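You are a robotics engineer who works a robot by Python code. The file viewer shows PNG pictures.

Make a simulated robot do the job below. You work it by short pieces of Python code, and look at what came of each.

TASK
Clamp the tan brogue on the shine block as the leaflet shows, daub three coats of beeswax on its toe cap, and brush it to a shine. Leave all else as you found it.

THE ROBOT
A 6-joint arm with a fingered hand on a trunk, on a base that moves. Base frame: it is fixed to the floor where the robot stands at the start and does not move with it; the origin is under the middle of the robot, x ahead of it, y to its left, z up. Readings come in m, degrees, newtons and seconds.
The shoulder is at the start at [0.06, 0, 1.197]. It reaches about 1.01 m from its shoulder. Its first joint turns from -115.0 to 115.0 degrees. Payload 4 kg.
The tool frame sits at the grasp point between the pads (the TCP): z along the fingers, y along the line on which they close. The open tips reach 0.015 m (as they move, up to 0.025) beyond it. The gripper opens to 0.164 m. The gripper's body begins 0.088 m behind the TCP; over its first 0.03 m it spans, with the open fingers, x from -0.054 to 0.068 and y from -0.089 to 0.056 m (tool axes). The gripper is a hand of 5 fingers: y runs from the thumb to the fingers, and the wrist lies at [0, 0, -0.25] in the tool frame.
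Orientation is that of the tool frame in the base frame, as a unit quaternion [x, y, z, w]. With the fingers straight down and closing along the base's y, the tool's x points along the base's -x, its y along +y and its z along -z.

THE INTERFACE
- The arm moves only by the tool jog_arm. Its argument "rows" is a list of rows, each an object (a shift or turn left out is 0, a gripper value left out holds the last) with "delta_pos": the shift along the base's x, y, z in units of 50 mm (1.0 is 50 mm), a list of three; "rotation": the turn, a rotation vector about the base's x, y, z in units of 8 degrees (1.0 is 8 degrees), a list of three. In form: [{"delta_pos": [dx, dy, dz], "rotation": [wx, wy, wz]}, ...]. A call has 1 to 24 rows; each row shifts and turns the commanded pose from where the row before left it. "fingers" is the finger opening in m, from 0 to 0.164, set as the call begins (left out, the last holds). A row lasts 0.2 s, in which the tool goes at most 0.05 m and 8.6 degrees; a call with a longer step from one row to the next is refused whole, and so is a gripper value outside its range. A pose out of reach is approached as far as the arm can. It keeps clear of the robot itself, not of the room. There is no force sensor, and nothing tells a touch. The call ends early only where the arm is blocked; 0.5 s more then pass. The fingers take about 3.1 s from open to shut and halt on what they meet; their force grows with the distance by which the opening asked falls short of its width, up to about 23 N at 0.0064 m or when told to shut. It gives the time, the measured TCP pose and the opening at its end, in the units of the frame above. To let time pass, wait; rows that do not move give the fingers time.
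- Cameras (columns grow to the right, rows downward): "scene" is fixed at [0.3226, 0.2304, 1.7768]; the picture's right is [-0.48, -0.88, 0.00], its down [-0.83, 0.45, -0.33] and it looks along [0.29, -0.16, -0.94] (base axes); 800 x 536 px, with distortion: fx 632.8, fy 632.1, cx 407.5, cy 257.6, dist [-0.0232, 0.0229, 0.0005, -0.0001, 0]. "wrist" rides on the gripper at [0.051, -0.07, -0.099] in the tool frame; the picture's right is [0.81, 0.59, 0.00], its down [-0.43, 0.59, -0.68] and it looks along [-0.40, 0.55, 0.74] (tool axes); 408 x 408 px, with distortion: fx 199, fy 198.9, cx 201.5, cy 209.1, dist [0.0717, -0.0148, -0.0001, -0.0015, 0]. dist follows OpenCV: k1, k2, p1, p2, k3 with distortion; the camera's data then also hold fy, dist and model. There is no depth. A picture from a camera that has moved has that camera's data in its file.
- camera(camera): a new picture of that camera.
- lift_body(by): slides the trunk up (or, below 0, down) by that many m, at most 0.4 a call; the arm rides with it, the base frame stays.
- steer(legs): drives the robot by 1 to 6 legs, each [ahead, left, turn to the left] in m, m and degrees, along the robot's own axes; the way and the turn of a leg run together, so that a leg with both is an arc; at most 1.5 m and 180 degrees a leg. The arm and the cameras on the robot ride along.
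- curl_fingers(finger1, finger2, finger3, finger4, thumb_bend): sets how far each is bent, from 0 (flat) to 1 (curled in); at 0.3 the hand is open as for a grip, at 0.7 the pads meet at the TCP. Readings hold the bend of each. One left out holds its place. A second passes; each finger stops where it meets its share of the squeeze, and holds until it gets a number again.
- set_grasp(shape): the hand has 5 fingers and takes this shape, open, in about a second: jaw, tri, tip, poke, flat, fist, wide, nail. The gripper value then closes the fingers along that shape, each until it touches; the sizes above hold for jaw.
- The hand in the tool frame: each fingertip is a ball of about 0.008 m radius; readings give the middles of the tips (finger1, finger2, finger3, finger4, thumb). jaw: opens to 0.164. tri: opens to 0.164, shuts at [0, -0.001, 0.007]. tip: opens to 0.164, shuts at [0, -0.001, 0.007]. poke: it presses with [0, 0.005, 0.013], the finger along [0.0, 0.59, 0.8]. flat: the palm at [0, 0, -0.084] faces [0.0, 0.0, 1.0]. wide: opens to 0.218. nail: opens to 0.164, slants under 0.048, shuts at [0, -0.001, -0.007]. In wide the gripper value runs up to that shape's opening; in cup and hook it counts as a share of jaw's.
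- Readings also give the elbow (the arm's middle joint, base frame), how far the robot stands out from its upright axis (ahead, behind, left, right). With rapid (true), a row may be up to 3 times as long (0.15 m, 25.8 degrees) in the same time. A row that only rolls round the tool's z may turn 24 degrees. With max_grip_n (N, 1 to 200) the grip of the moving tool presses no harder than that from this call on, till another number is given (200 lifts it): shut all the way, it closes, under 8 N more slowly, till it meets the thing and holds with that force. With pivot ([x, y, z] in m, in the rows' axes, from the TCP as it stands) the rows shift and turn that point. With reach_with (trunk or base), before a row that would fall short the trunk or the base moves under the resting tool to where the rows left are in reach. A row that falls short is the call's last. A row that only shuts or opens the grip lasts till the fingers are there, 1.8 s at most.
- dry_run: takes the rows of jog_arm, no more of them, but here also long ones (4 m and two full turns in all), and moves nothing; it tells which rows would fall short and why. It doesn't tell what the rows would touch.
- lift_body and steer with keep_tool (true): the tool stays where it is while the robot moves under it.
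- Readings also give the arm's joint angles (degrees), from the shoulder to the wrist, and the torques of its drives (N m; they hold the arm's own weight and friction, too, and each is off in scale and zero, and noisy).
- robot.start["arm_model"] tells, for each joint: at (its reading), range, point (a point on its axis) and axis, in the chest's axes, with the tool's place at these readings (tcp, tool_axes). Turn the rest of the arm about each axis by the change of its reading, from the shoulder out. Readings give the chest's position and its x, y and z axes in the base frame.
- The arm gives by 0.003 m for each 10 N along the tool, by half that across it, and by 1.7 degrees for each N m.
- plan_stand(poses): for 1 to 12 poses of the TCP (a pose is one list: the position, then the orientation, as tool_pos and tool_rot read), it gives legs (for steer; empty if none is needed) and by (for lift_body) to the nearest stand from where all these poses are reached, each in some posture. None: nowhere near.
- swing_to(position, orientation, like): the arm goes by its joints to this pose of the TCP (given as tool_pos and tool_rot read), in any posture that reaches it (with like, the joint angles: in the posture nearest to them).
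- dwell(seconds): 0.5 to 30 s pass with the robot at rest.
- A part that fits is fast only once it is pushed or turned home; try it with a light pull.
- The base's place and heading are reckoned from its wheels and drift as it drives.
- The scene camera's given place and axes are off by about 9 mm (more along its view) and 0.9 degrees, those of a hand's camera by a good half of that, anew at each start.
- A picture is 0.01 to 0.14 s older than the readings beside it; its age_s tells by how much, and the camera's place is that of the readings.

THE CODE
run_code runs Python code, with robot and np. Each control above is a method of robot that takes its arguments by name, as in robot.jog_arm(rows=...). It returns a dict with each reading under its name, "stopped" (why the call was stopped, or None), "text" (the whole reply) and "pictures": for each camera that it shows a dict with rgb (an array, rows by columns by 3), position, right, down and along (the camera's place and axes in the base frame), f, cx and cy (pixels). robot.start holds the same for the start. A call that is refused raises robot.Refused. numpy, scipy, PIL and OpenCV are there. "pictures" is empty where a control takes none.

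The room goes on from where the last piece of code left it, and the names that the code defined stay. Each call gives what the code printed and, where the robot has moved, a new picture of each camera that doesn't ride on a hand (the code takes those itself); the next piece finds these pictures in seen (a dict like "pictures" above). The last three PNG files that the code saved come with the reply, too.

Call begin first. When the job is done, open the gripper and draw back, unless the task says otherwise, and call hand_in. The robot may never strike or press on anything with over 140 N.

Request:
begin()

```text
The code runs in /workdir/runs/start0.
t: 0.0
tool_pos: [0.4165, -0.3117, 0.9721]
tool_rot: [-0.001, 1.0, 0.001, 0.0]
width: 0.1641
shape: jaw
bend: [0.3, 0.3, 0.3, 0.3, 0.3]
fingertips: [[0.0857, -0.0283, 0.0071], [0.0536, 0.0731, 0.0073], [-0.0529, 0.0729, 0.0066], [-0.0843, -0.0291, 0.0069], [0.0007, -0.0904, 0.0077]]
joint angles: [41.2, 23.8, 0.0, 115.4, 0.0, 40.8, -131.2]
joint torques: [-0.23, -12.35, -1.42, -5.53, 0.16, -0.18, -0.05]
elbow: [0.1939, -0.1179, 1.5041]
trunk travel left (down, up): [-0.725, 0.265]
robot x, y, heading: [0.0013, -0.0027, 0.1]
stands out: [0.512, 0.308, 0.308, 0.41]
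chest position: [0.0013, -0.0004, 1.1965]
chest axes: [[1.0, 0.0, -0.001], [0.0, 1.0, 0.0003], [0.001, -0.0003, 1.0]]
at 0 s; pictures: scene
```

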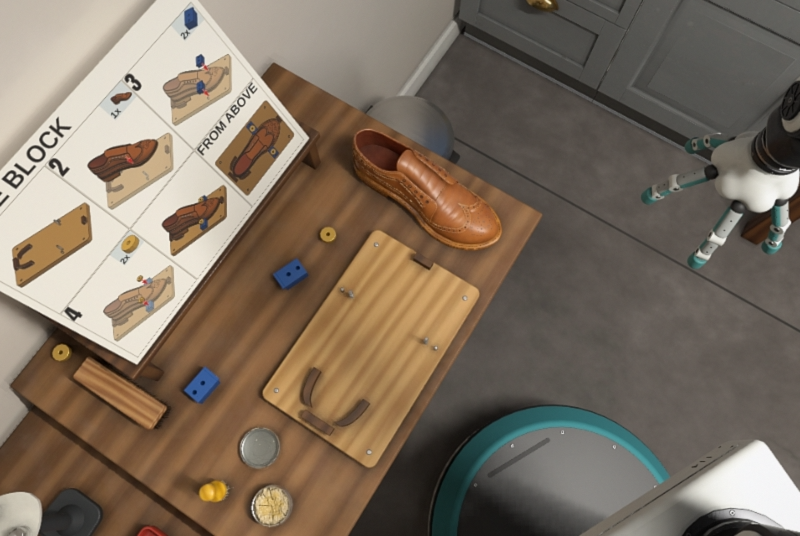

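```python
from PIL import Image
import cv2, os
print(robot.start.keys())
print(robot.start['arm_model'])
p=robot.start['pictures']['scene']
print({k:v for k,v in p.items() if k!='rgb'})
im=Image.fromarray(p['rgb'])
im.crop((0,0,330,370)).resize((1320,1480),Image.LANCZOS).save('leaf.png')
im.crop((150,100,550,536)).resize((1200,1308),Image.LANCZOS).save('blk.png')
print(os.getcwd())
```

```text
dict_keys(['stopped', 'text', 't', 'tool_pos', 'tool_rot', 'width', 'shape', 'bend', 'fingertips', 'joint angles', 'joint torques', 'elbow', 'trunk travel left (down, up)', 'robot x, y, heading', 'stands out', 'chest position', 'chest axes', 'pictures', 'arm_model'])
{'at': [41.19, 23.81, 0.0, 115.42, -0.01, 40.76, -131.18], 'range': [[-112.0, 112.0], [-18.0, 155.0], [0.0, 0.0], [2.0, 147.0], [-164.0, 164.0], [-81.0, 81.0], [-172.0, 172.0]], 'point': [[0.0589, 0.0003, -0.0996], [0.0588, 0.0004, 0.0004], [0.0909, -0.0277, 0.0972], [0.1926, -0.1168, 0.3076], [0.2784, -0.1919, 0.2351], [0.4137, -0.3101, 0.0271], [0.4138, -0.3102, -0.0429]], 'axis': [[0.001, -0.0003, -1.0], [0.6585, 0.7526, 0.0004], [0.0, 0.0, 0.0], [0.6585, 0.7526, 0.0004], [0.4921, -0.4302, -0.7568], [0.6585, 0.7526, 0.0003], [0.0009, -0.0004, -1.0]], 'slides': [False, False, False, False, False, False, False], 'tcp': [0.4139, -0.3102, -0.2229], 'tool_axes': [[-1.0, 0.0001, -0.0009], [0.0001, 1.0, -0.0004], [0.0009, -0.0004, -1.0]]}
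{'position': array([0.3226, 0.2304, 1.7768]), 'right': array([-0.4783, -0.8782,  0.    ]), 'down': array([-0.8278,  0.4508, -0.3339]), 'along': array([ 0.2932, -0.1597, -0.9426]), 'f': 632.8, 'cx': 407.5, 'cy': 257.6, 'fy': 632.1, 'dist': array([-0.0232,  0.0229,  0.0005, -0.0001,  0.    ]), 'model': 'radial', 'age_s': 0.115}
/workdir/runs/start0
at 0 s; pictures: leaf.png, blk.png
```

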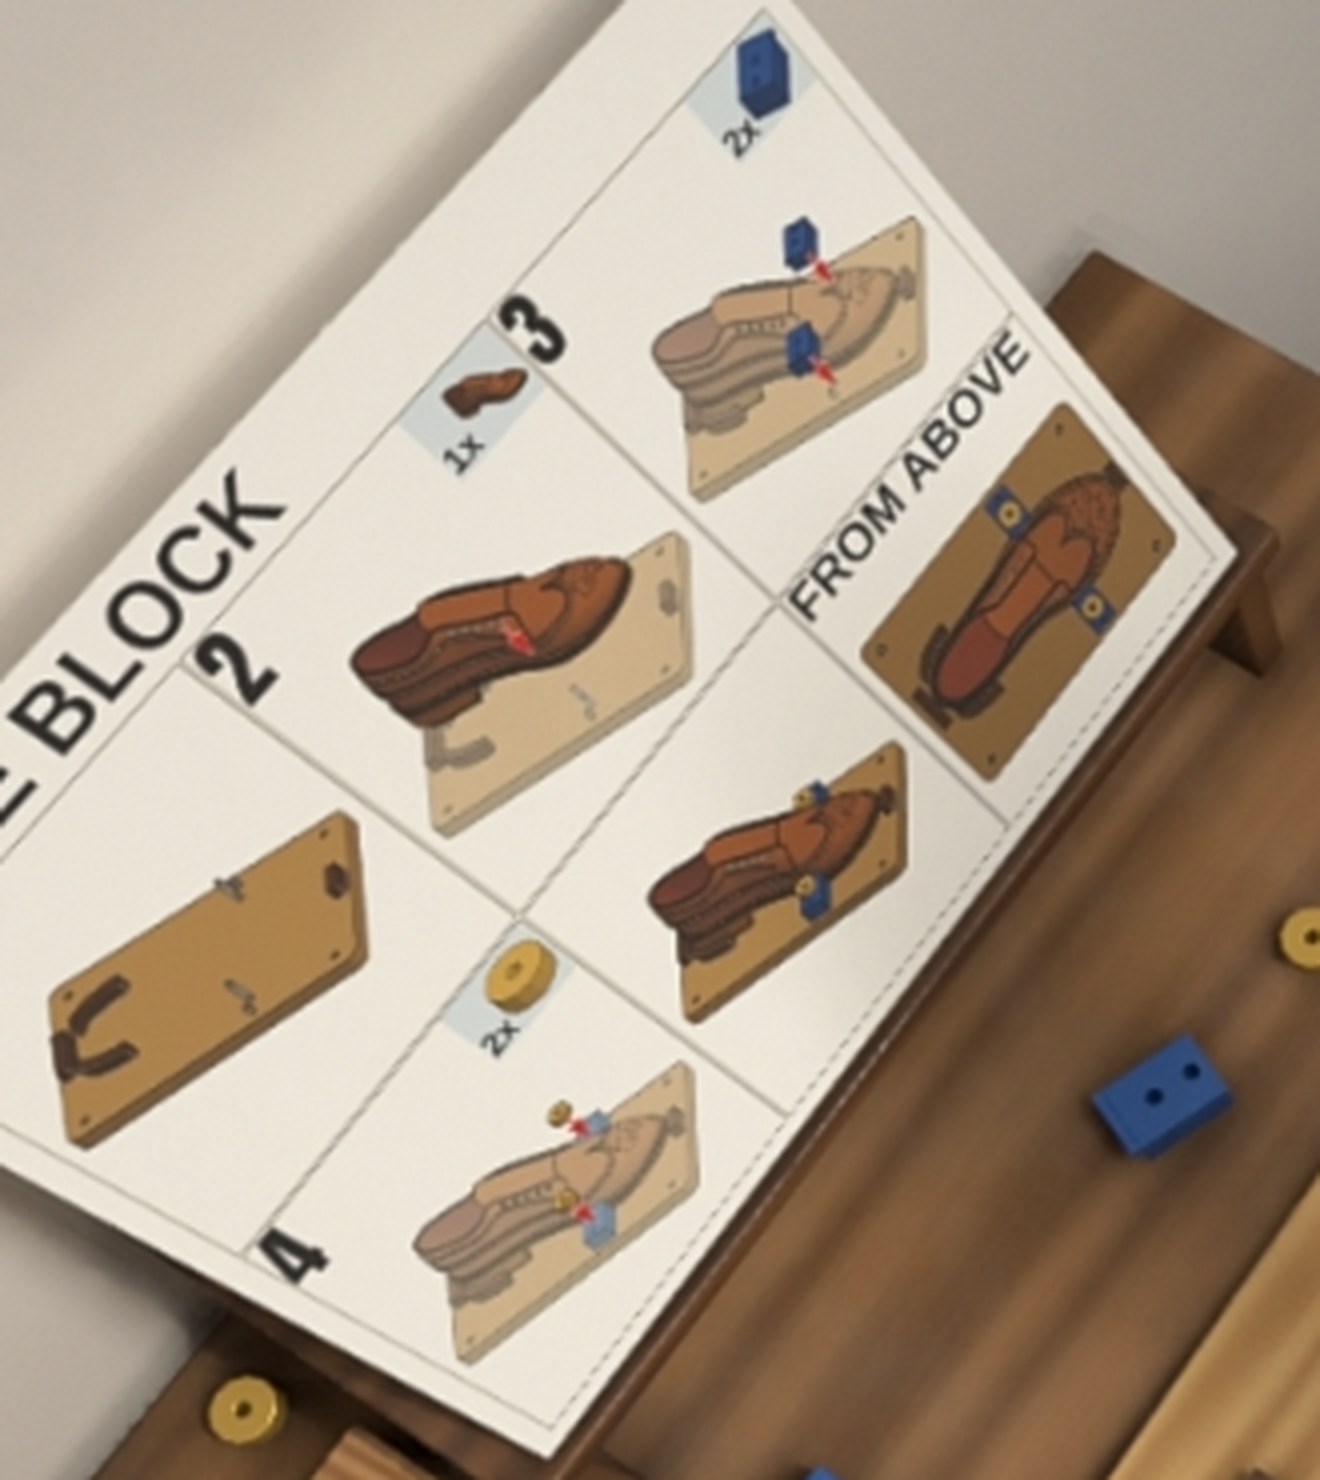

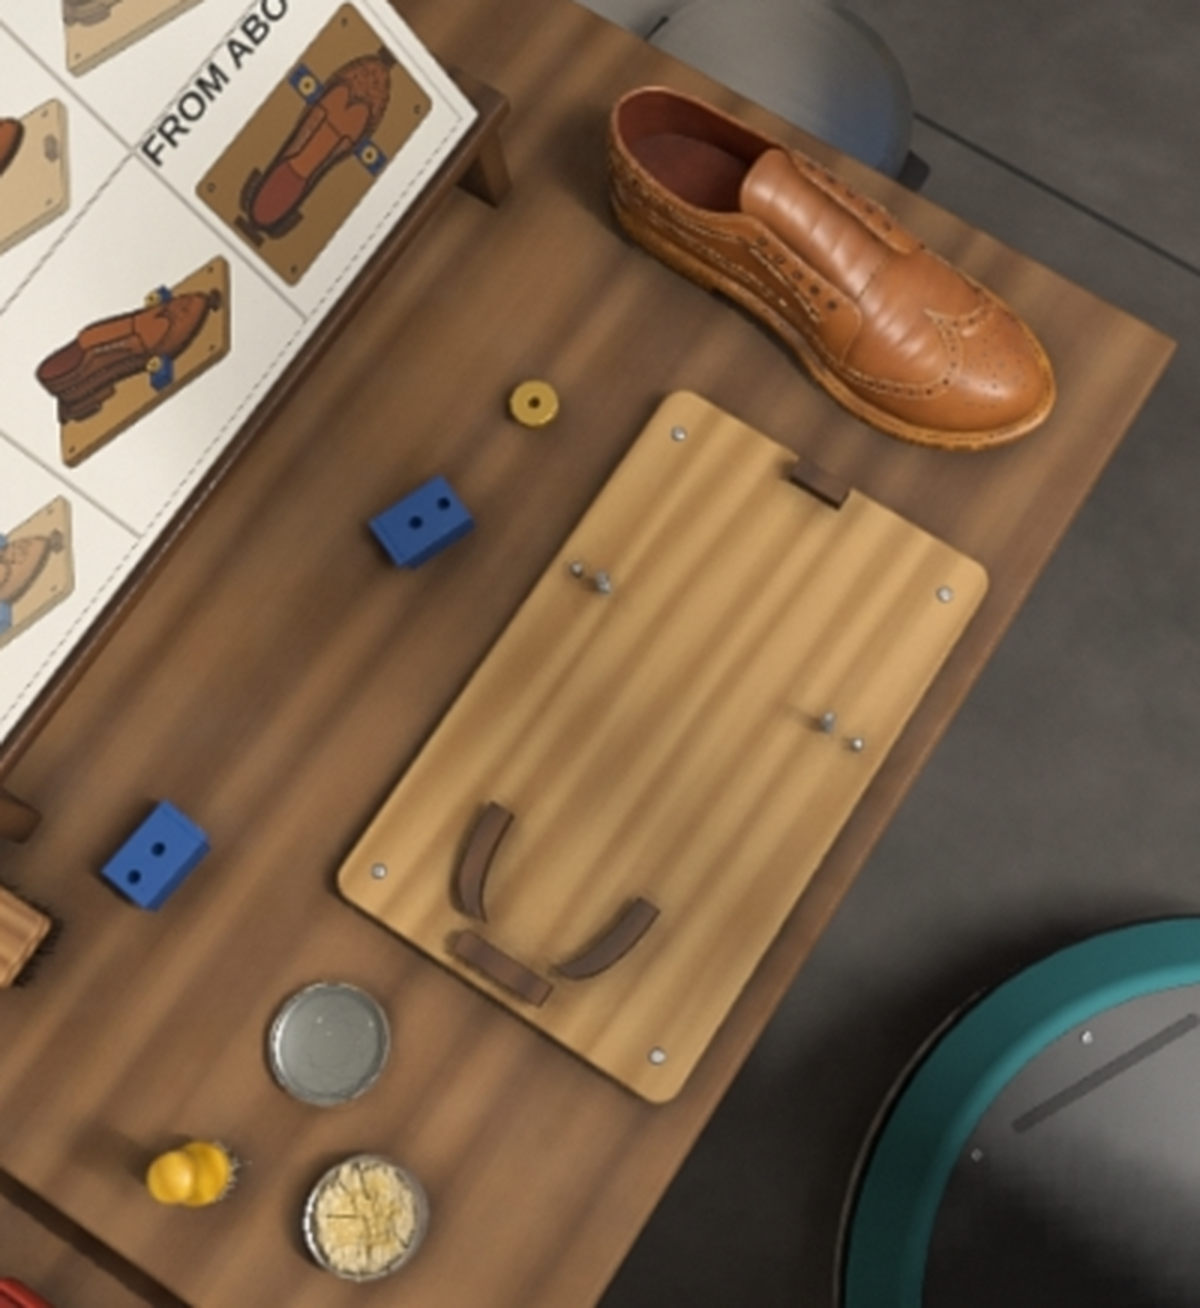

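```python
from scipy.spatial.transform import Rotation as Rot
np.set_printoptions(precision=4,suppress=True,linewidth=160)
def K_(p): return np.array([[p['f'],0,p['cx']],[0,p.get('fy',p['f']),p['cy']],[0,0,1.]])
def Rc(p):
    M=np.array([p['right'],p['down'],p['along']],float).T
    U,S,Vt=np.linalg.svd(M); return U@Vt
def ray(p,uv):
    n=cv2.undistortPointsIter(np.array(uv,float).reshape(-1,1,2),K_(p),np.array(p['dist'],float),None,None,(3,100,1e-9)).reshape(-1,2)
    d=np.c_[n,np.ones(len(n))]@Rc(p).T
    return d/np.linalg.norm(d,axis=1,keepdims=True)
def onz(p,uv,z):
    d=ray(p,uv); o=np.array(p['position'])
    return o+d*((z-o[2])/d[:,2])[:,None]
def proj(p,X):
    X=np.array(X,float).reshape(-1,3); c=(X-np.array(p['position']))@Rc(p)
    uv,_=cv2.projectPoints(c,np.zeros(3),np.zeros(3),K_(p),np.array(p['dist'],float))
    return uv.reshape(-1,2)
def tri(obs):
    A=np.zeros((3,3));b=np.zeros(3)
    for p,uv in obs:
        d=ray(p,uv)[0];o=np.array(p['position']);M=np.eye(3)-np.outer(d,d);A+=M;b+=M@o
    X=np.linalg.solve(A,b)
    return X,[ (proj(p,X)[0]-np.array(uv)) for p,uv in obs]
S0=robot.start['pictures']['scene']
pts={'tablecorner':(542,214),'tablefar':(274,63),'heel':(360,140),'toe':(497,235),'nut1':(328,234),'nut2':(61,352),'cl1':(290,274),'cl2':(201,385),'brush':(120,393),'dauber':(213,491),'tin':(271,506),'lid':(259,447),'b1':(376,244),'b2':(464,298),'b3':(369,452),'b4':(276,390),'studA':(351,295),'studB':(426,341)}
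for z in (0.75,0.85):
  print(z)
  for k,v in pts.items(): print(' ',k,onz(S0,v,z)[0])
r=robot.camera(camera='wrist')
print(r['text'])
W=r['pictures']['wrist']; print({k:v for k,v in W.items() if k!='rgb'})
Image.fromarray(W['rgb']).resize((816,816),Image.LANCZOS).save('w.png')
```

```text
0.75
  tablecorner [ 0.6002 -0.1914  0.75  ]
  tablefar [1.1178 0.092  0.75  ]
  heel [0.8863 0.0232 0.75  ]
  toe [ 0.6041 -0.1007  0.75  ]
  nut1 [0.7468 0.1573 0.75  ]
  nut2 [0.7697 0.6349 0.75  ]
  cl1 [0.7118 0.2468 0.75  ]
  cl2 [0.6098 0.4527 0.75  ]
  brush [0.6601 0.5724 0.75  ]
  dauber [0.4517 0.4983 0.75  ]
  tin [0.3899 0.4293 0.75  ]
  lid [0.4773 0.4099 0.75  ]
  b1 [0.6902 0.0924 0.75  ]
  b2 [0.5331 0.0074 0.75  ]
  b3 [0.3888 0.2625 0.75  ]
  b4 [0.5448 0.3497 0.75  ]
  studA [0.6288 0.1721 0.75  ]
  studB [0.4995 0.0994 0.75  ]
0.85
  tablecorner [ 0.5732 -0.1503  0.85  ]
  tablefar [1.0403 0.1055 0.85  ]
  heel [0.8314 0.0433 0.85  ]
  toe [ 0.5767 -0.0685  0.85  ]
  nut1 [0.7055 0.1645 0.85  ]
  nut2 [0.7262 0.5955 0.85  ]
  cl1 [0.6739 0.2452 0.85  ]
  cl2 [0.5818 0.4311 0.85  ]
  brush [0.6273 0.5391 0.85  ]
  dauber [0.4391 0.4722 0.85  ]
  tin [0.3834 0.4099 0.85  ]
  lid [0.4622 0.3924 0.85  ]
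  b1 [0.6544 0.1059 0.85  ]
  b2 [0.5126 0.0292 0.85  ]
  b3 [0.3823 0.2594 0.85  ]
  b4 [0.5232 0.3381 0.85  ]
  studA [0.5989 0.1778 0.85  ]
  studB [0.4823 0.1121 0.85  ]
taken
{'position': array([ 0.3646, -0.3811,  1.0705]), 'right': array([-0.8083,  0.5888,  0.0018]), 'down': array([0.434 , 0.5936, 0.6776]), 'along': array([ 0.3979,  0.5485, -0.7354]), 'f': 199.0, 'cx': 201.5, 'cy': 209.1, 'fy': 198.9, 'dist': array([ 0.0717, -0.0148, -0.0001, -0.0015,  0.    ]), 'model': 'radial', 'age_s': 0.136}
at 0 s; pictures: w.png
```

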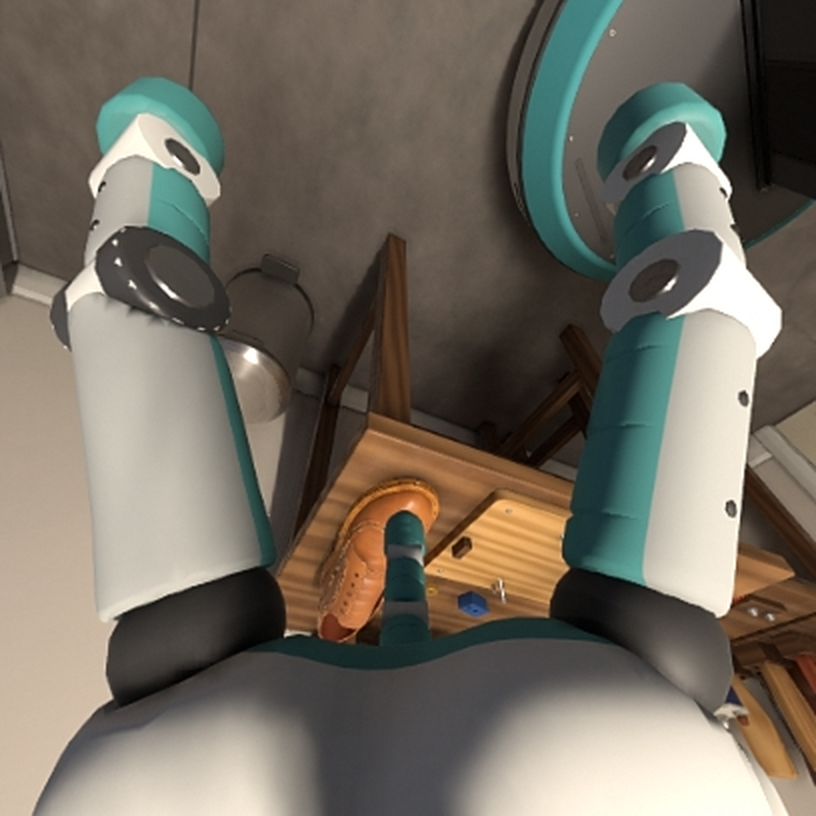

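```python
print(tri([(S0,(542,214)),(W,(184.5,206))]))
print(tri([(S0,(464,298)),(W,(254,255.5))]))
print(tri([(S0,(290,274)),(W,(236,300))]))
im=Image.fromarray(W['rgb']); im.crop((130,190,408,400)).resize((1112,840),Image.LANCZOS).save('w.png')
```

```text
(array([ 0.578 , -0.1787,  0.76  ]), [array([ 1.8795, 11.2224]), array([-8.3138,  4.2348])])
(array([0.5126, 0.0198, 0.796 ]), [array([2.1961, 6.5373]), array([-4.1677,  2.039 ])])
(array([0.6898, 0.2496, 0.7769]), [array([1.2415, 6.8837]), array([-2.9964,  1.5994])])
at 0 s; pictures: w.png
```

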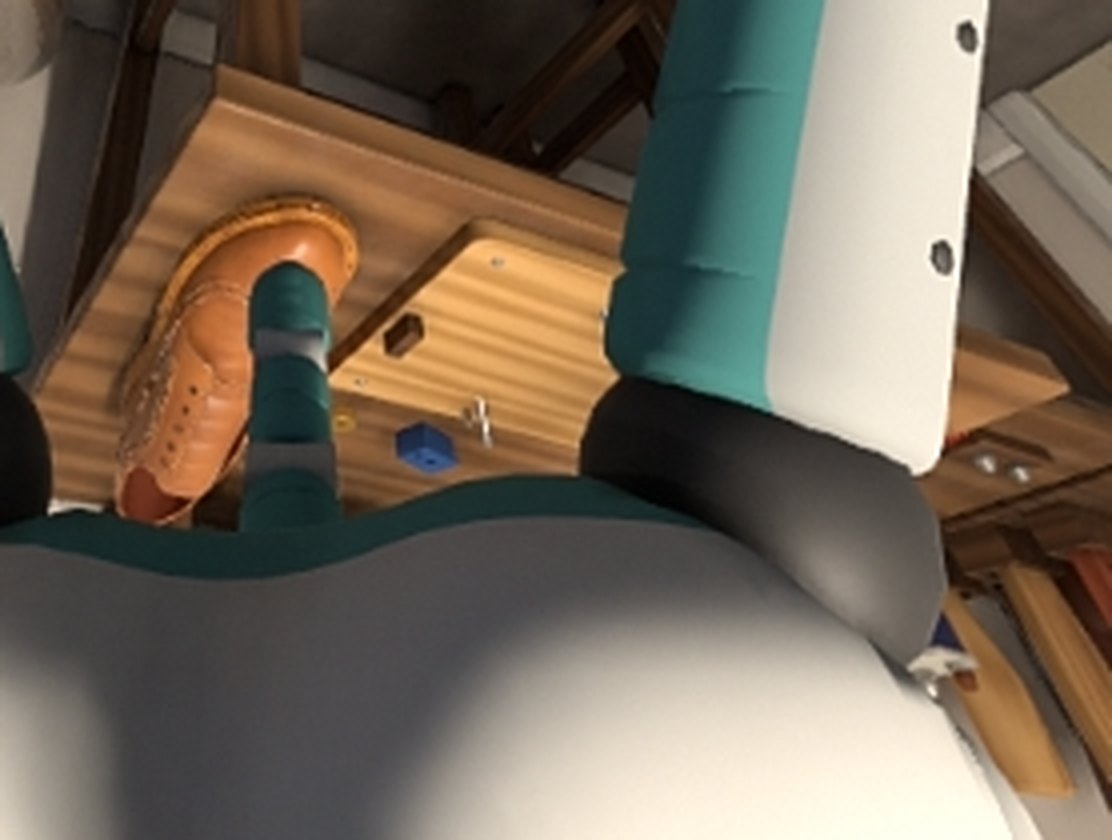

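```python
import pickle
ST={'r':robot.start}
def upd(r):
    if 'tool_pos' in r: ST['r']=r
    return r
def pose():
    r=ST['r']; return np.array(r['tool_pos'],float),Rot.from_quat(r['tool_rot'])
RD=Rot.from_quat([0,1,0,0])
def Rdown(yaw): return Rot.from_euler('z',yaw,degrees=True)*RD
def yawof(R):
    y=R.apply([0,1,0]); return np.degrees(np.arctan2(-y[0],y[1]))
def brief(r=None):
    r=r or ST['r']; p,R=np.array(r['tool_pos']),Rot.from_quat(r['tool_rot'])
    print('t',r['t'],'pos',p,'yaw %.1f'%yawof(R),'z',R.apply([0,0,1]),'w',r['width'],'j',r['joint angles'],'stop',r['stopped'])
def mkrows(dp,rv,step=0.04,astep=7.5,n=None):
    dp=np.array(dp,float);rv=np.array(rv,float)
    if n is None: n=max(1,int(np.ceil(max(np.linalg.norm(dp)/step,np.linalg.norm(rv)/astep)-1e-9)))
    return [{'delta_pos':(dp/n/0.05).tolist(),'rotation':(rv/n/8).tolist()} for _ in range(n)]
def jog(rows,**kw):
    r=None
    for i in range(0,len(rows),24):
        r=upd(robot.jog_arm(rows=rows[i:i+24],**kw))
        if r['stopped']: print('STOPPED',r['stopped']); break
    return r
def rel(dp=(0,0,0),rv=(0,0,0),step=0.04,astep=7.5,**kw):
    return jog(mkrows(dp,rv,step,astep),**kw)
def goto(P,R=None,step=0.04,astep=7.5,fix=0,**kw):
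    p,R0=pose()
    if R is None: R=R0
    r=rel(np.array(P)-p,(R*R0.inv()).as_rotvec(degrees=True),step,astep,**kw)
    for i in range(fix):
        if r['stopped']: break
        p,R0=pose(); d=np.array(P)-p; rv=(R*R0.inv()).as_rotvec(degrees=True)
        if np.linalg.norm(d)<0.0004 and np.linalg.norm(rv)<0.25: break
        r=rel(d,rv)
    return r
SH={}
def shot(name=None,cam='wrist',save=True,scale=2):
    r=robot.camera(camera=cam); p=dict(r['pictures'][cam])
    p['tool_pos']=np.array(ST['r']['tool_pos']); p['tool_rot']=np.array(ST['r']['tool_rot']); p['base']=ST['r']['robot x, y, heading']; p['tips']=np.array(ST['r']['fingertips'])
    if name:
        SH[name]=p
        if save:
            im=Image.fromarray(p['rgb']); im.resize((im.width*scale,im.height*scale),Image.LANCZOS).save(name+'.png')
    return p
r=rel((0,0,0.10)); brief()
print(r['text'])
r=goto([0.47,0.0,1.05],Rdown(0)); brief()
r=upd(robot.set_grasp(shape='wide')); print(r['fingertips'],r['bend'])
shot('a1')
r=upd(robot.curl_fingers(finger1=0,finger2=0,finger3=0,finger4=0,thumb_bend=0)); print(r['fingertips'])
shot('a2')
```

```text
t 1.1 pos [ 0.4172 -0.3117  1.0753] yaw 0.1 z [ 0.002  0.    -1.   ] w 0.1641 j [41.2, 14.0, 0.0, 111.7, -0.1, 54.2, -131.2] stop None
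t: 1.1
tool_pos: [0.4172, -0.3117, 1.0753]
tool_rot: [-0.001, 1.0, 0.0, 0.001]
width: 0.1641
shape: jaw
bend: [0.3, 0.3, 0.3, 0.3, 0.3]
fingertips: [[0.0857, -0.0283, 0.0071], [0.0536, 0.0731, 0.0073], [-0.0529, 0.0729, 0.0066], [-0.0843, -0.0291, 0.0069], [0.0007, -0.0904, 0.0077]]
joint angles: [41.2, 14.0, 0.0, 111.7, -0.1, 54.2, -131.2]
joint torques: [-0.66, -10.53, -1.37, -7.37, 0.16, -0.14, -0.04]
elbow: [0.152, -0.0832, 1.5296]
joints allow a turn about the tool's z of: [300.0, -40.0]
trunk travel left (down, up): [-0.725, 0.265]
robot x, y, heading: [0.0013, -0.0027, 0.1]
stands out: [0.514, 0.308, 0.308, 0.412]
chest position: [0.0008, -0.0, 1.1964]
chest axes: [[1.0, 0.0, -0.0006], [0.0, 1.0, 0.0], [0.0006, 0.0, 1.0]]
t 3.8 pos [0.4674 0.006  1.0436] yaw 0.1 z [-0.     0.002 -1.   ] w 0.1641 j [-0.6, 7.3, 0.0, 125.4, 0.0, 47.4, -89.4] stop None
[[0.1122, -0.0359, -0.011], [0.0686, 0.0959, -0.0092], [-0.0693, 0.0955, -0.0104], [-0.1112, -0.0355, -0.011], [0.0001, -0.1167, -0.013]] [0.0, 0.02, 0.02, 0.0, 0.0]
[[0.1087, -0.0362, -0.0093], [0.069, 0.0949, -0.0112], [-0.0695, 0.0949, -0.0111], [-0.1085, -0.0358, -0.0098], [-0.0003, -0.1189, -0.0136]]
at 6 s; pictures: scene, a1.png, a2.png
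```

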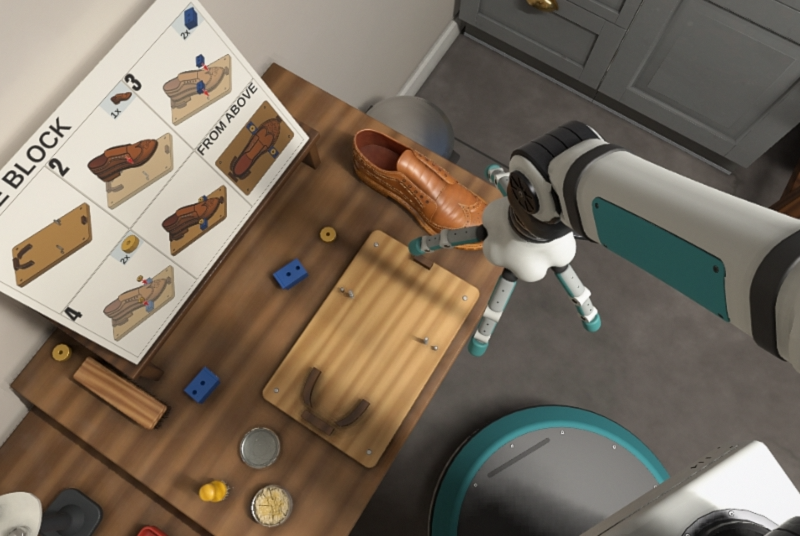

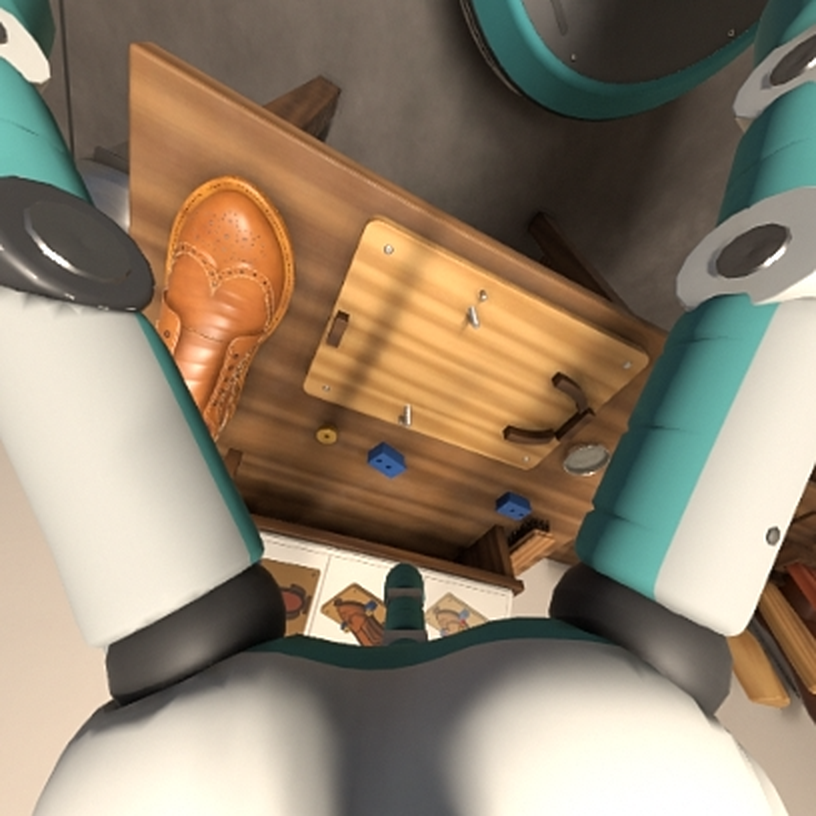

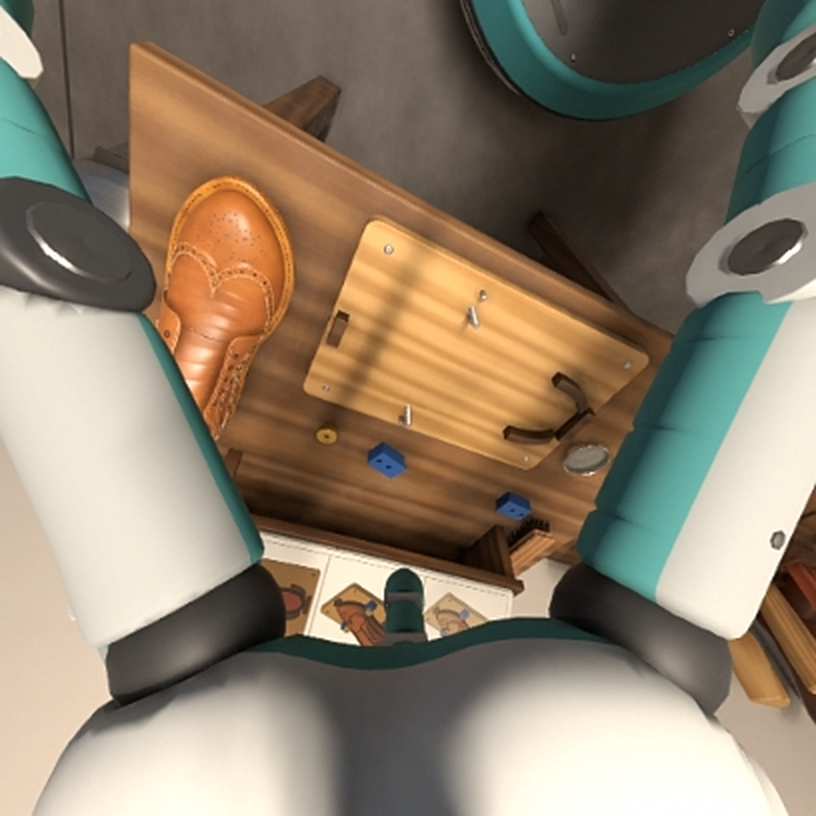

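```python
brief()
r=upd(robot.dwell(seconds=0.5)); brief()
def settle(s=0.5):
    return upd(robot.dwell(seconds=s))
def go(P,R=None,step=0.04,astep=7.5,fix=1,**kw):
    r=goto(P,R,step,astep,**kw)
    if r['stopped']: return r
    if R is None: R=pose()[1]
    r=settle()
    for i in range(fix):
        p,R0=pose(); d=np.array(P)-p; rv=(R*R0.inv()).as_rotvec(degrees=True)
        if np.linalg.norm(d)<0.0005 and np.linalg.norm(rv)<0.3: break
        r=rel(d,rv); 
        if r['stopped']: return r
        r=settle()
    return r
r=goto([0.47,0.10,0.98],Rdown(0)); brief(); settle(); brief(); settle(); brief()
shot('a3')
r=go([0.52,0.12,0.96],Rdown(-60)); brief()
shot('a4')
r=go([0.45,0.27,0.96],Rdown(-30)); brief()
shot('a5')
```

```text
t 5.5 pos [0.4674 0.006  1.0436] yaw 0.1 z [-0.     0.002 -1.   ] w 0.1222 j [-0.6, 7.3, 0.0, 125.4, 0.0, 47.4, -89.4] stop None
t 6.0 pos [0.4674 0.006  1.0436] yaw 0.1 z [-0.     0.002 -1.   ] w 0.1222 j [-0.6, 7.3, 0.0, 125.4, 0.0, 47.4, -89.4] stop None
t 7.1 pos [0.4727 0.0948 0.9829] yaw -0.1 z [-0.002 -0.004 -1.   ] w 0.1221 j [-12.8, 16.6, 0.0, 124.5, -0.2, 39.0, -77.0] stop None
t 7.6 pos [0.4725 0.0946 0.9828] yaw -0.1 z [-0.002 -0.002 -1.   ] w 0.1221 j [-12.7, 16.6, 0.0, 124.5, 0.0, 38.9, -77.3] stop None
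t 8.1 pos [0.4724 0.0945 0.9829] yaw -0.1 z [-0.002 -0.002 -1.   ] w 0.1221 j [-12.7, 16.6, 0.0, 124.6, 0.0, 38.9, -77.3] stop None
t 11.7 pos [0.5192 0.1199 0.9606] yaw -59.9 z [-0.0025  0.0037 -1.    ] w 0.1221 j [-14.5, 25.3, 0.0, 115.2, 0.5, 39.5, -15.9] stop None
t 14.5 pos [0.4513 0.2697 0.9597] yaw -30.3 z [ 0.0005  0.0019 -1.    ] w 0.1221 j [-34.5, 25.5, 0.0, 115.2, 0.3, 39.1, -25.6] stop None
at 15 s; pictures: scene, a3.png, a4.png, a5.png
```

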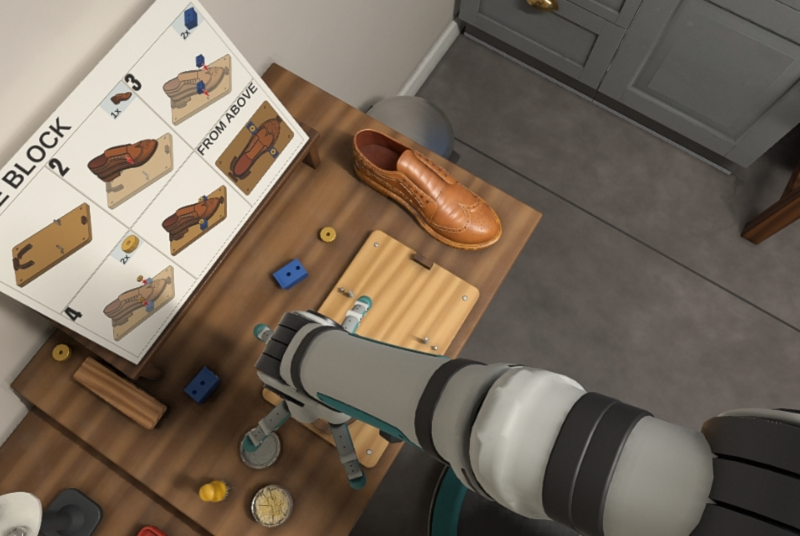

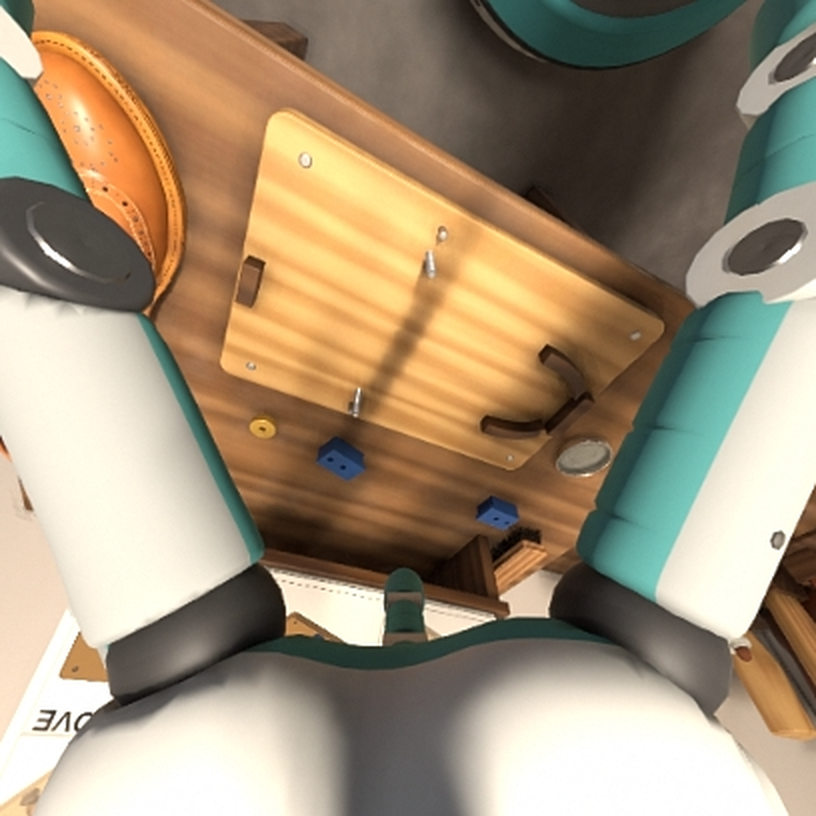

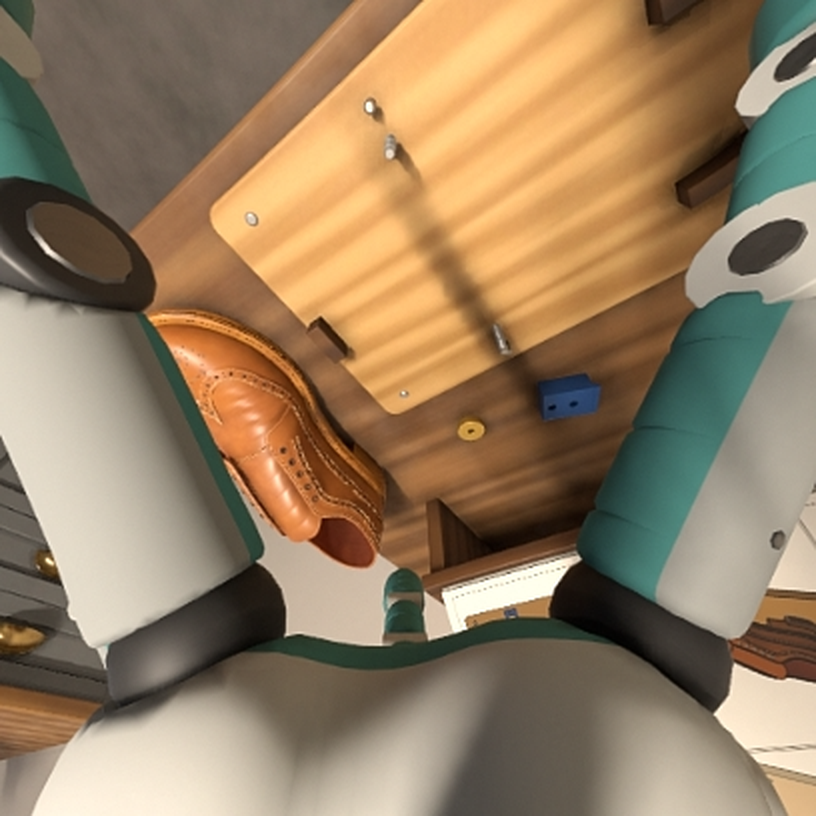

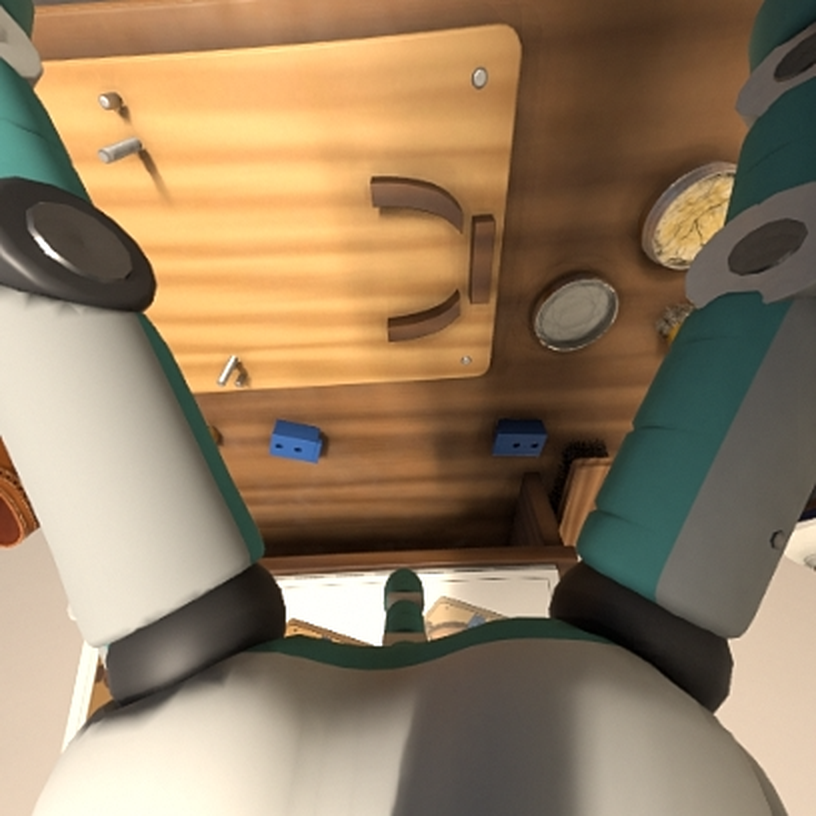

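```python
SH['S0']=S0
def h(x,y): return ((x+0.5)/2-0.5,(y+0.5)/2-0.5)
obs={
'b2':{'a2':h(388,249),'a3':h(305,159),'a4':h(251,218)},
'b1':{'a2':h(326,387),'a3':h(251,366),'a4':h(404,393)},
'b3':{'a2':h(627,365),'a3':h(635,335),'a5':h(479,77)},
'b4':{'a2':h(526,458),'a3':h(510,457),'a5':h(466,359)},
'nut1':{'a2':h(326,436),'a3':h(262,428),'a4':h(471,430)},
'studB':{'a2':h(475,323),'a3':h(431,272),'a4':h(390,154),'a5':h(104,155)},
'pinB':{'a2':h(483,296),'a3':h(442,235),'a4':h(369,106),'a5':h(104,101)},
'studA':{'a2':h(407,420),'a3':h(358,411),'a4':h(504,349),'a5':h(222,381)},
'leafBL':{'a2':h(512,591),'a3':h(498,612),'a5':h(557,566)},
'leafBR':{'a4':h(442,588),'S0':(309,138)},
}
for k,v in obs.items():
    X,e=tri([(SH[n],uv) for n,uv in v.items()]); print(k,X,np.round(e,1).tolist(),'scene',proj(S0,X)[0])
```

```text
b2 [0.5011 0.0299 0.7929] [[0.8, -0.2], [-1.7, 0.1], [0.3, -0.4]] scene [464.2306 314.0375]
b1 [0.6499 0.109  0.7905] [[0.7, 0.0], [-1.3, -0.6], [0.5, 0.1]] scene [377.2711 259.7913]
b3 [0.3707 0.2768 0.7895] [[0.8, -0.2], [-0.7, 0.0], [-0.3, 0.8]] scene [364.5049 466.7949]
b4 [0.5198 0.3567 0.7867] [[0.6, 0.2], [-0.7, -0.2], [0.1, 0.1]] scene [274.0012 403.3832]
nut1 [0.7071 0.1682 0.7852] [[0.7, -0.4], [-1.1, -0.0], [0.5, 0.3]] scene [330.1378 248.5013]
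studB [0.4711 0.1203 0.8205] [[0.5, 0.3], [-1.7, -0.4], [0.8, -2.3], [-0.3, 0.7]] scene [424.3663 353.912 ]
pinB [0.4549 0.1118 0.7999] [[0.6, -0.1], [-1.3, -0.6], [1.3, -1.2], [-0.6, 0.7]] scene [433.8877 362.9631]
studA [0.5931 0.1859 0.8174] [[0.7, 1.0], [-2.3, -0.5], [0.7, -1.7], [-0.1, -0.3]] scene [349.8673 306.3011]
leafBL [0.6289 0.4992 0.8805] [[1.1, -0.6], [-1.6, 1.1], [0.2, -0.6]] scene [137.0259 375.5029]
leafBR [0.8668 0.1225 0.8634] [[-2.0, 0.5], [-2.3, 1.5]] scene [306.7151 139.5069]
at 15 s; pictures: none, as the robot has not moved
```

```python
r=go([0.47,0.22,0.90],Rdown(-30)); brief(); shot('b1')
r=go([0.53,0.17,0.90],Rdown(-120)); brief(); shot('b2')
r=go([0.58,0.20,0.92],Rdown(-200)); brief(); shot('b3')
```

```text
t 17.1 pos [0.4719 0.2203 0.9022] yaw -30.3 z [-0.0039  0.001  -1.    ] w 0.1221 j [-27.9, 31.9, 0.0, 116.5, 0.3, 31.7, -32.2] stop None
t 21.6 pos [0.5287 0.1698 0.8963] yaw -120.0 z [ 0.0062  0.0013 -1.    ] w 0.1221 j [-19.9, 35.4, 0.0, 110.5, -0.1, 33.7, 50.0] stop None
t 25.8 pos [0.581  0.1992 0.9191] yaw 159.9 z [-0.005  -0.0052 -1.    ] w 0.1221 j [-20.9, 39.8, 0.0, 98.0, -0.1, 42.4, 131.1] stop None
at 26 s; pictures: scene, b1.png, b2.png, b3.png
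```

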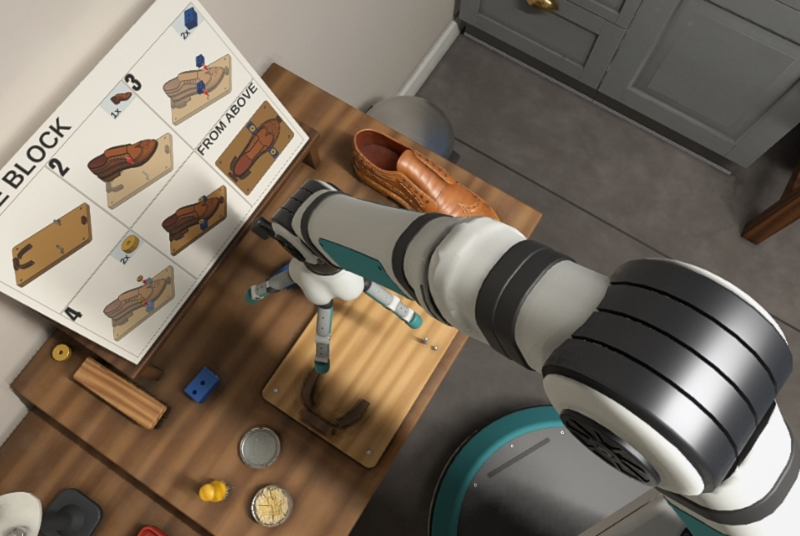

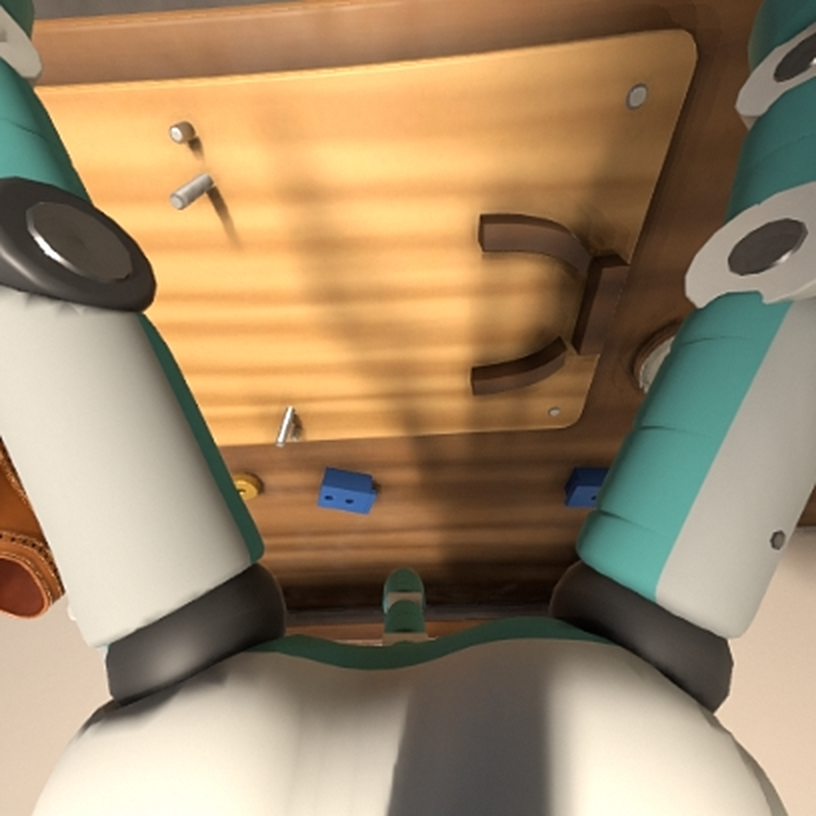

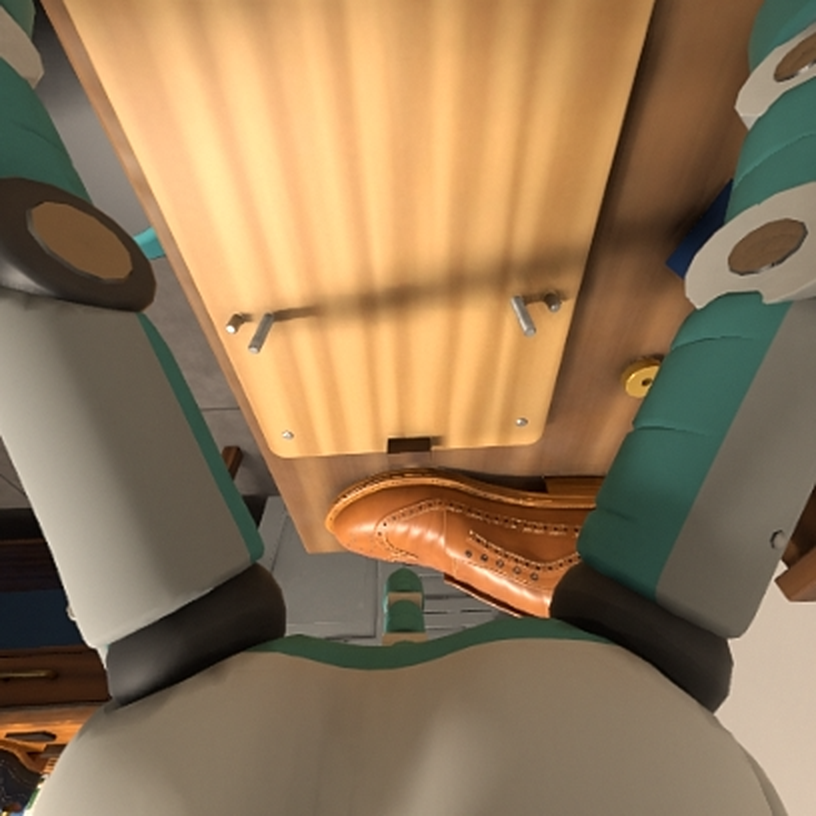

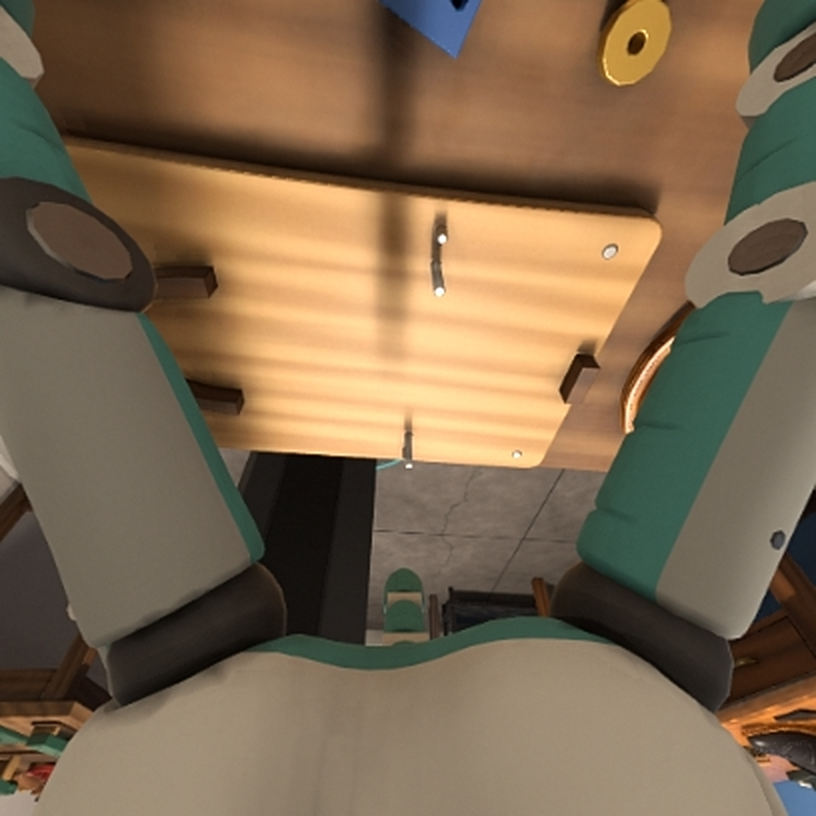

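```python
r=go([0.60,0.18,0.97],Rdown(-170)); brief(); shot('b4')
r=go([0.58,0.12,0.95],Rdown(-90)); brief(); shot('b5')
r=go([0.55,0.12,0.93],Rdown(30)); brief(); shot('b6')
p0,R0=pose(); c=p0.copy()
for d in [(0.002,0,0),(0.002,0,0),(0.002,0,0),(-0.002,0,0),(-0.002,0,0),(-0.002,0,0),(0,0.002,0),(0,0.002,0),(0,-0.002,0),(0,-0.002,0),(0,0,.002),(0,0,.002),(0,0,-.002),(0,0,-.002),(0,0,0),(0,0,0),(0.02,0,0),(-0.02,0,0)]:
    rel(d); c+=d; a=pose()[0]; t=ST['r']['t']; settle(); b=pose()[0]
    print(d,t,np.round((a-c)*1000,1),np.round((b-c)*1000,1),np.round((pose()[1]*R0.inv()).as_rotvec(degrees=True),2))
```

```text
t 28.6 pos [0.5998 0.1793 0.9702] yaw -169.9 z [ 0.0027 -0.0078 -1.    ] w 0.1221 j [-18.5, 35.7, 0.0, 95.8, -0.5, 48.4, 98.8] stop None
t 33.0 pos [0.5815 0.1189 0.9509] yaw -90.2 z [ 0.      0.0028 -1.    ] w 0.1221 j [-12.7, 33.4, 0.0, 103.3, 0.4, 43.1, 12.5] stop None
t 38.4 pos [0.5494 0.1207 0.9302] yaw 30.3 z [ 0.0025 -0.0014 -1.    ] w 0.1221 j [-13.8, 32.1, 0.0, 109.6, -0.1, 37.9, -106.4] stop None
(0.002, 0, 0) 39.1 [ 1.6 -0.1 -0.4] [ 1.5 -0.1 -0.3] [0. 0. 0.]
(0.002, 0, 0) 40.1 [ 1.4  1.1 -0.3] [ 1.2  1.1 -0.4] [0. 0. 0.]
(0.002, 0, 0) 41.1 [1.3 1.3 1.3] [1.3 1.2 1.2] [0. 0. 0.]
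(-0.002, 0, 0) 42.1 [2.1 0.7 0.4] [2.3 0.8 0.5] [0. 0. 0.]
(-0.002, 0, 0) 43.2 [ 1.6  1.7 -1. ] [ 1.7  1.8 -0.9] [0. 0. 0.]
(-0.002, 0, 0) 44.1 [2.3 1.5 0.5] [2.3 1.5 0.5] [0. 0. 0.]
(0, 0.002, 0) 45.3 [ 1.4  1.  -0.5] [ 1.4  1.1 -0.5] [0. 0. 0.]
(0, 0.002, 0) 46.2 [ 1.2  1.2 -0.4] [ 1.2  1.1 -0.5] [0. 0. 0.]
(0, -0.002, 0) 47.2 [ 2.  -0.1 -0.4] [ 2.   0.  -0.5] [0. 0. 0.]
(0, -0.002, 0) 48.4 [0.8 0.  0.2] [ 0.8 -0.1  0. ] [0. 0. 0.]
(0, 0, 0.002) 49.4 [ 0.1  1.1 -0.3] [ 0.1  1.1 -0.4] [0. 0. 0.]
(0, 0, 0.002) 50.3 [ 0.  -0.2 -0.8] [-0.1 -0.3 -1. ] [0. 0. 0.]
(0, 0, -0.002) 51.3 [-0.1  0.4  0. ] [-0.1  0.4  0.1] [0. 0. 0.]
(0, 0, -0.002) 52.3 [ 0.9  0.  -0.5] [ 0.9  0.  -0.2] [0. 0. 0.]
(0, 0, 0) 53.1 [ 0.9  0.  -0.2] [ 0.9  0.  -0.2] [0. 0. 0.]
(0, 0, 0) 53.9 [ 0.9  0.  -0.2] [ 0.9  0.  -0.2] [0. 0. 0.]
(0.02, 0, 0) 55.2 [ 1.9 -0.5 -1.4] [ 2.1 -0.5 -1.6] [0. 0. 0.]
(-0.02, 0, 0) 56.3 [ 0.3  0.  -1.5] [ 0.5  0.  -1.7] [0. 0. 0.]
at 57 s; pictures: scene, b4.png, b5.png, b6.png
```

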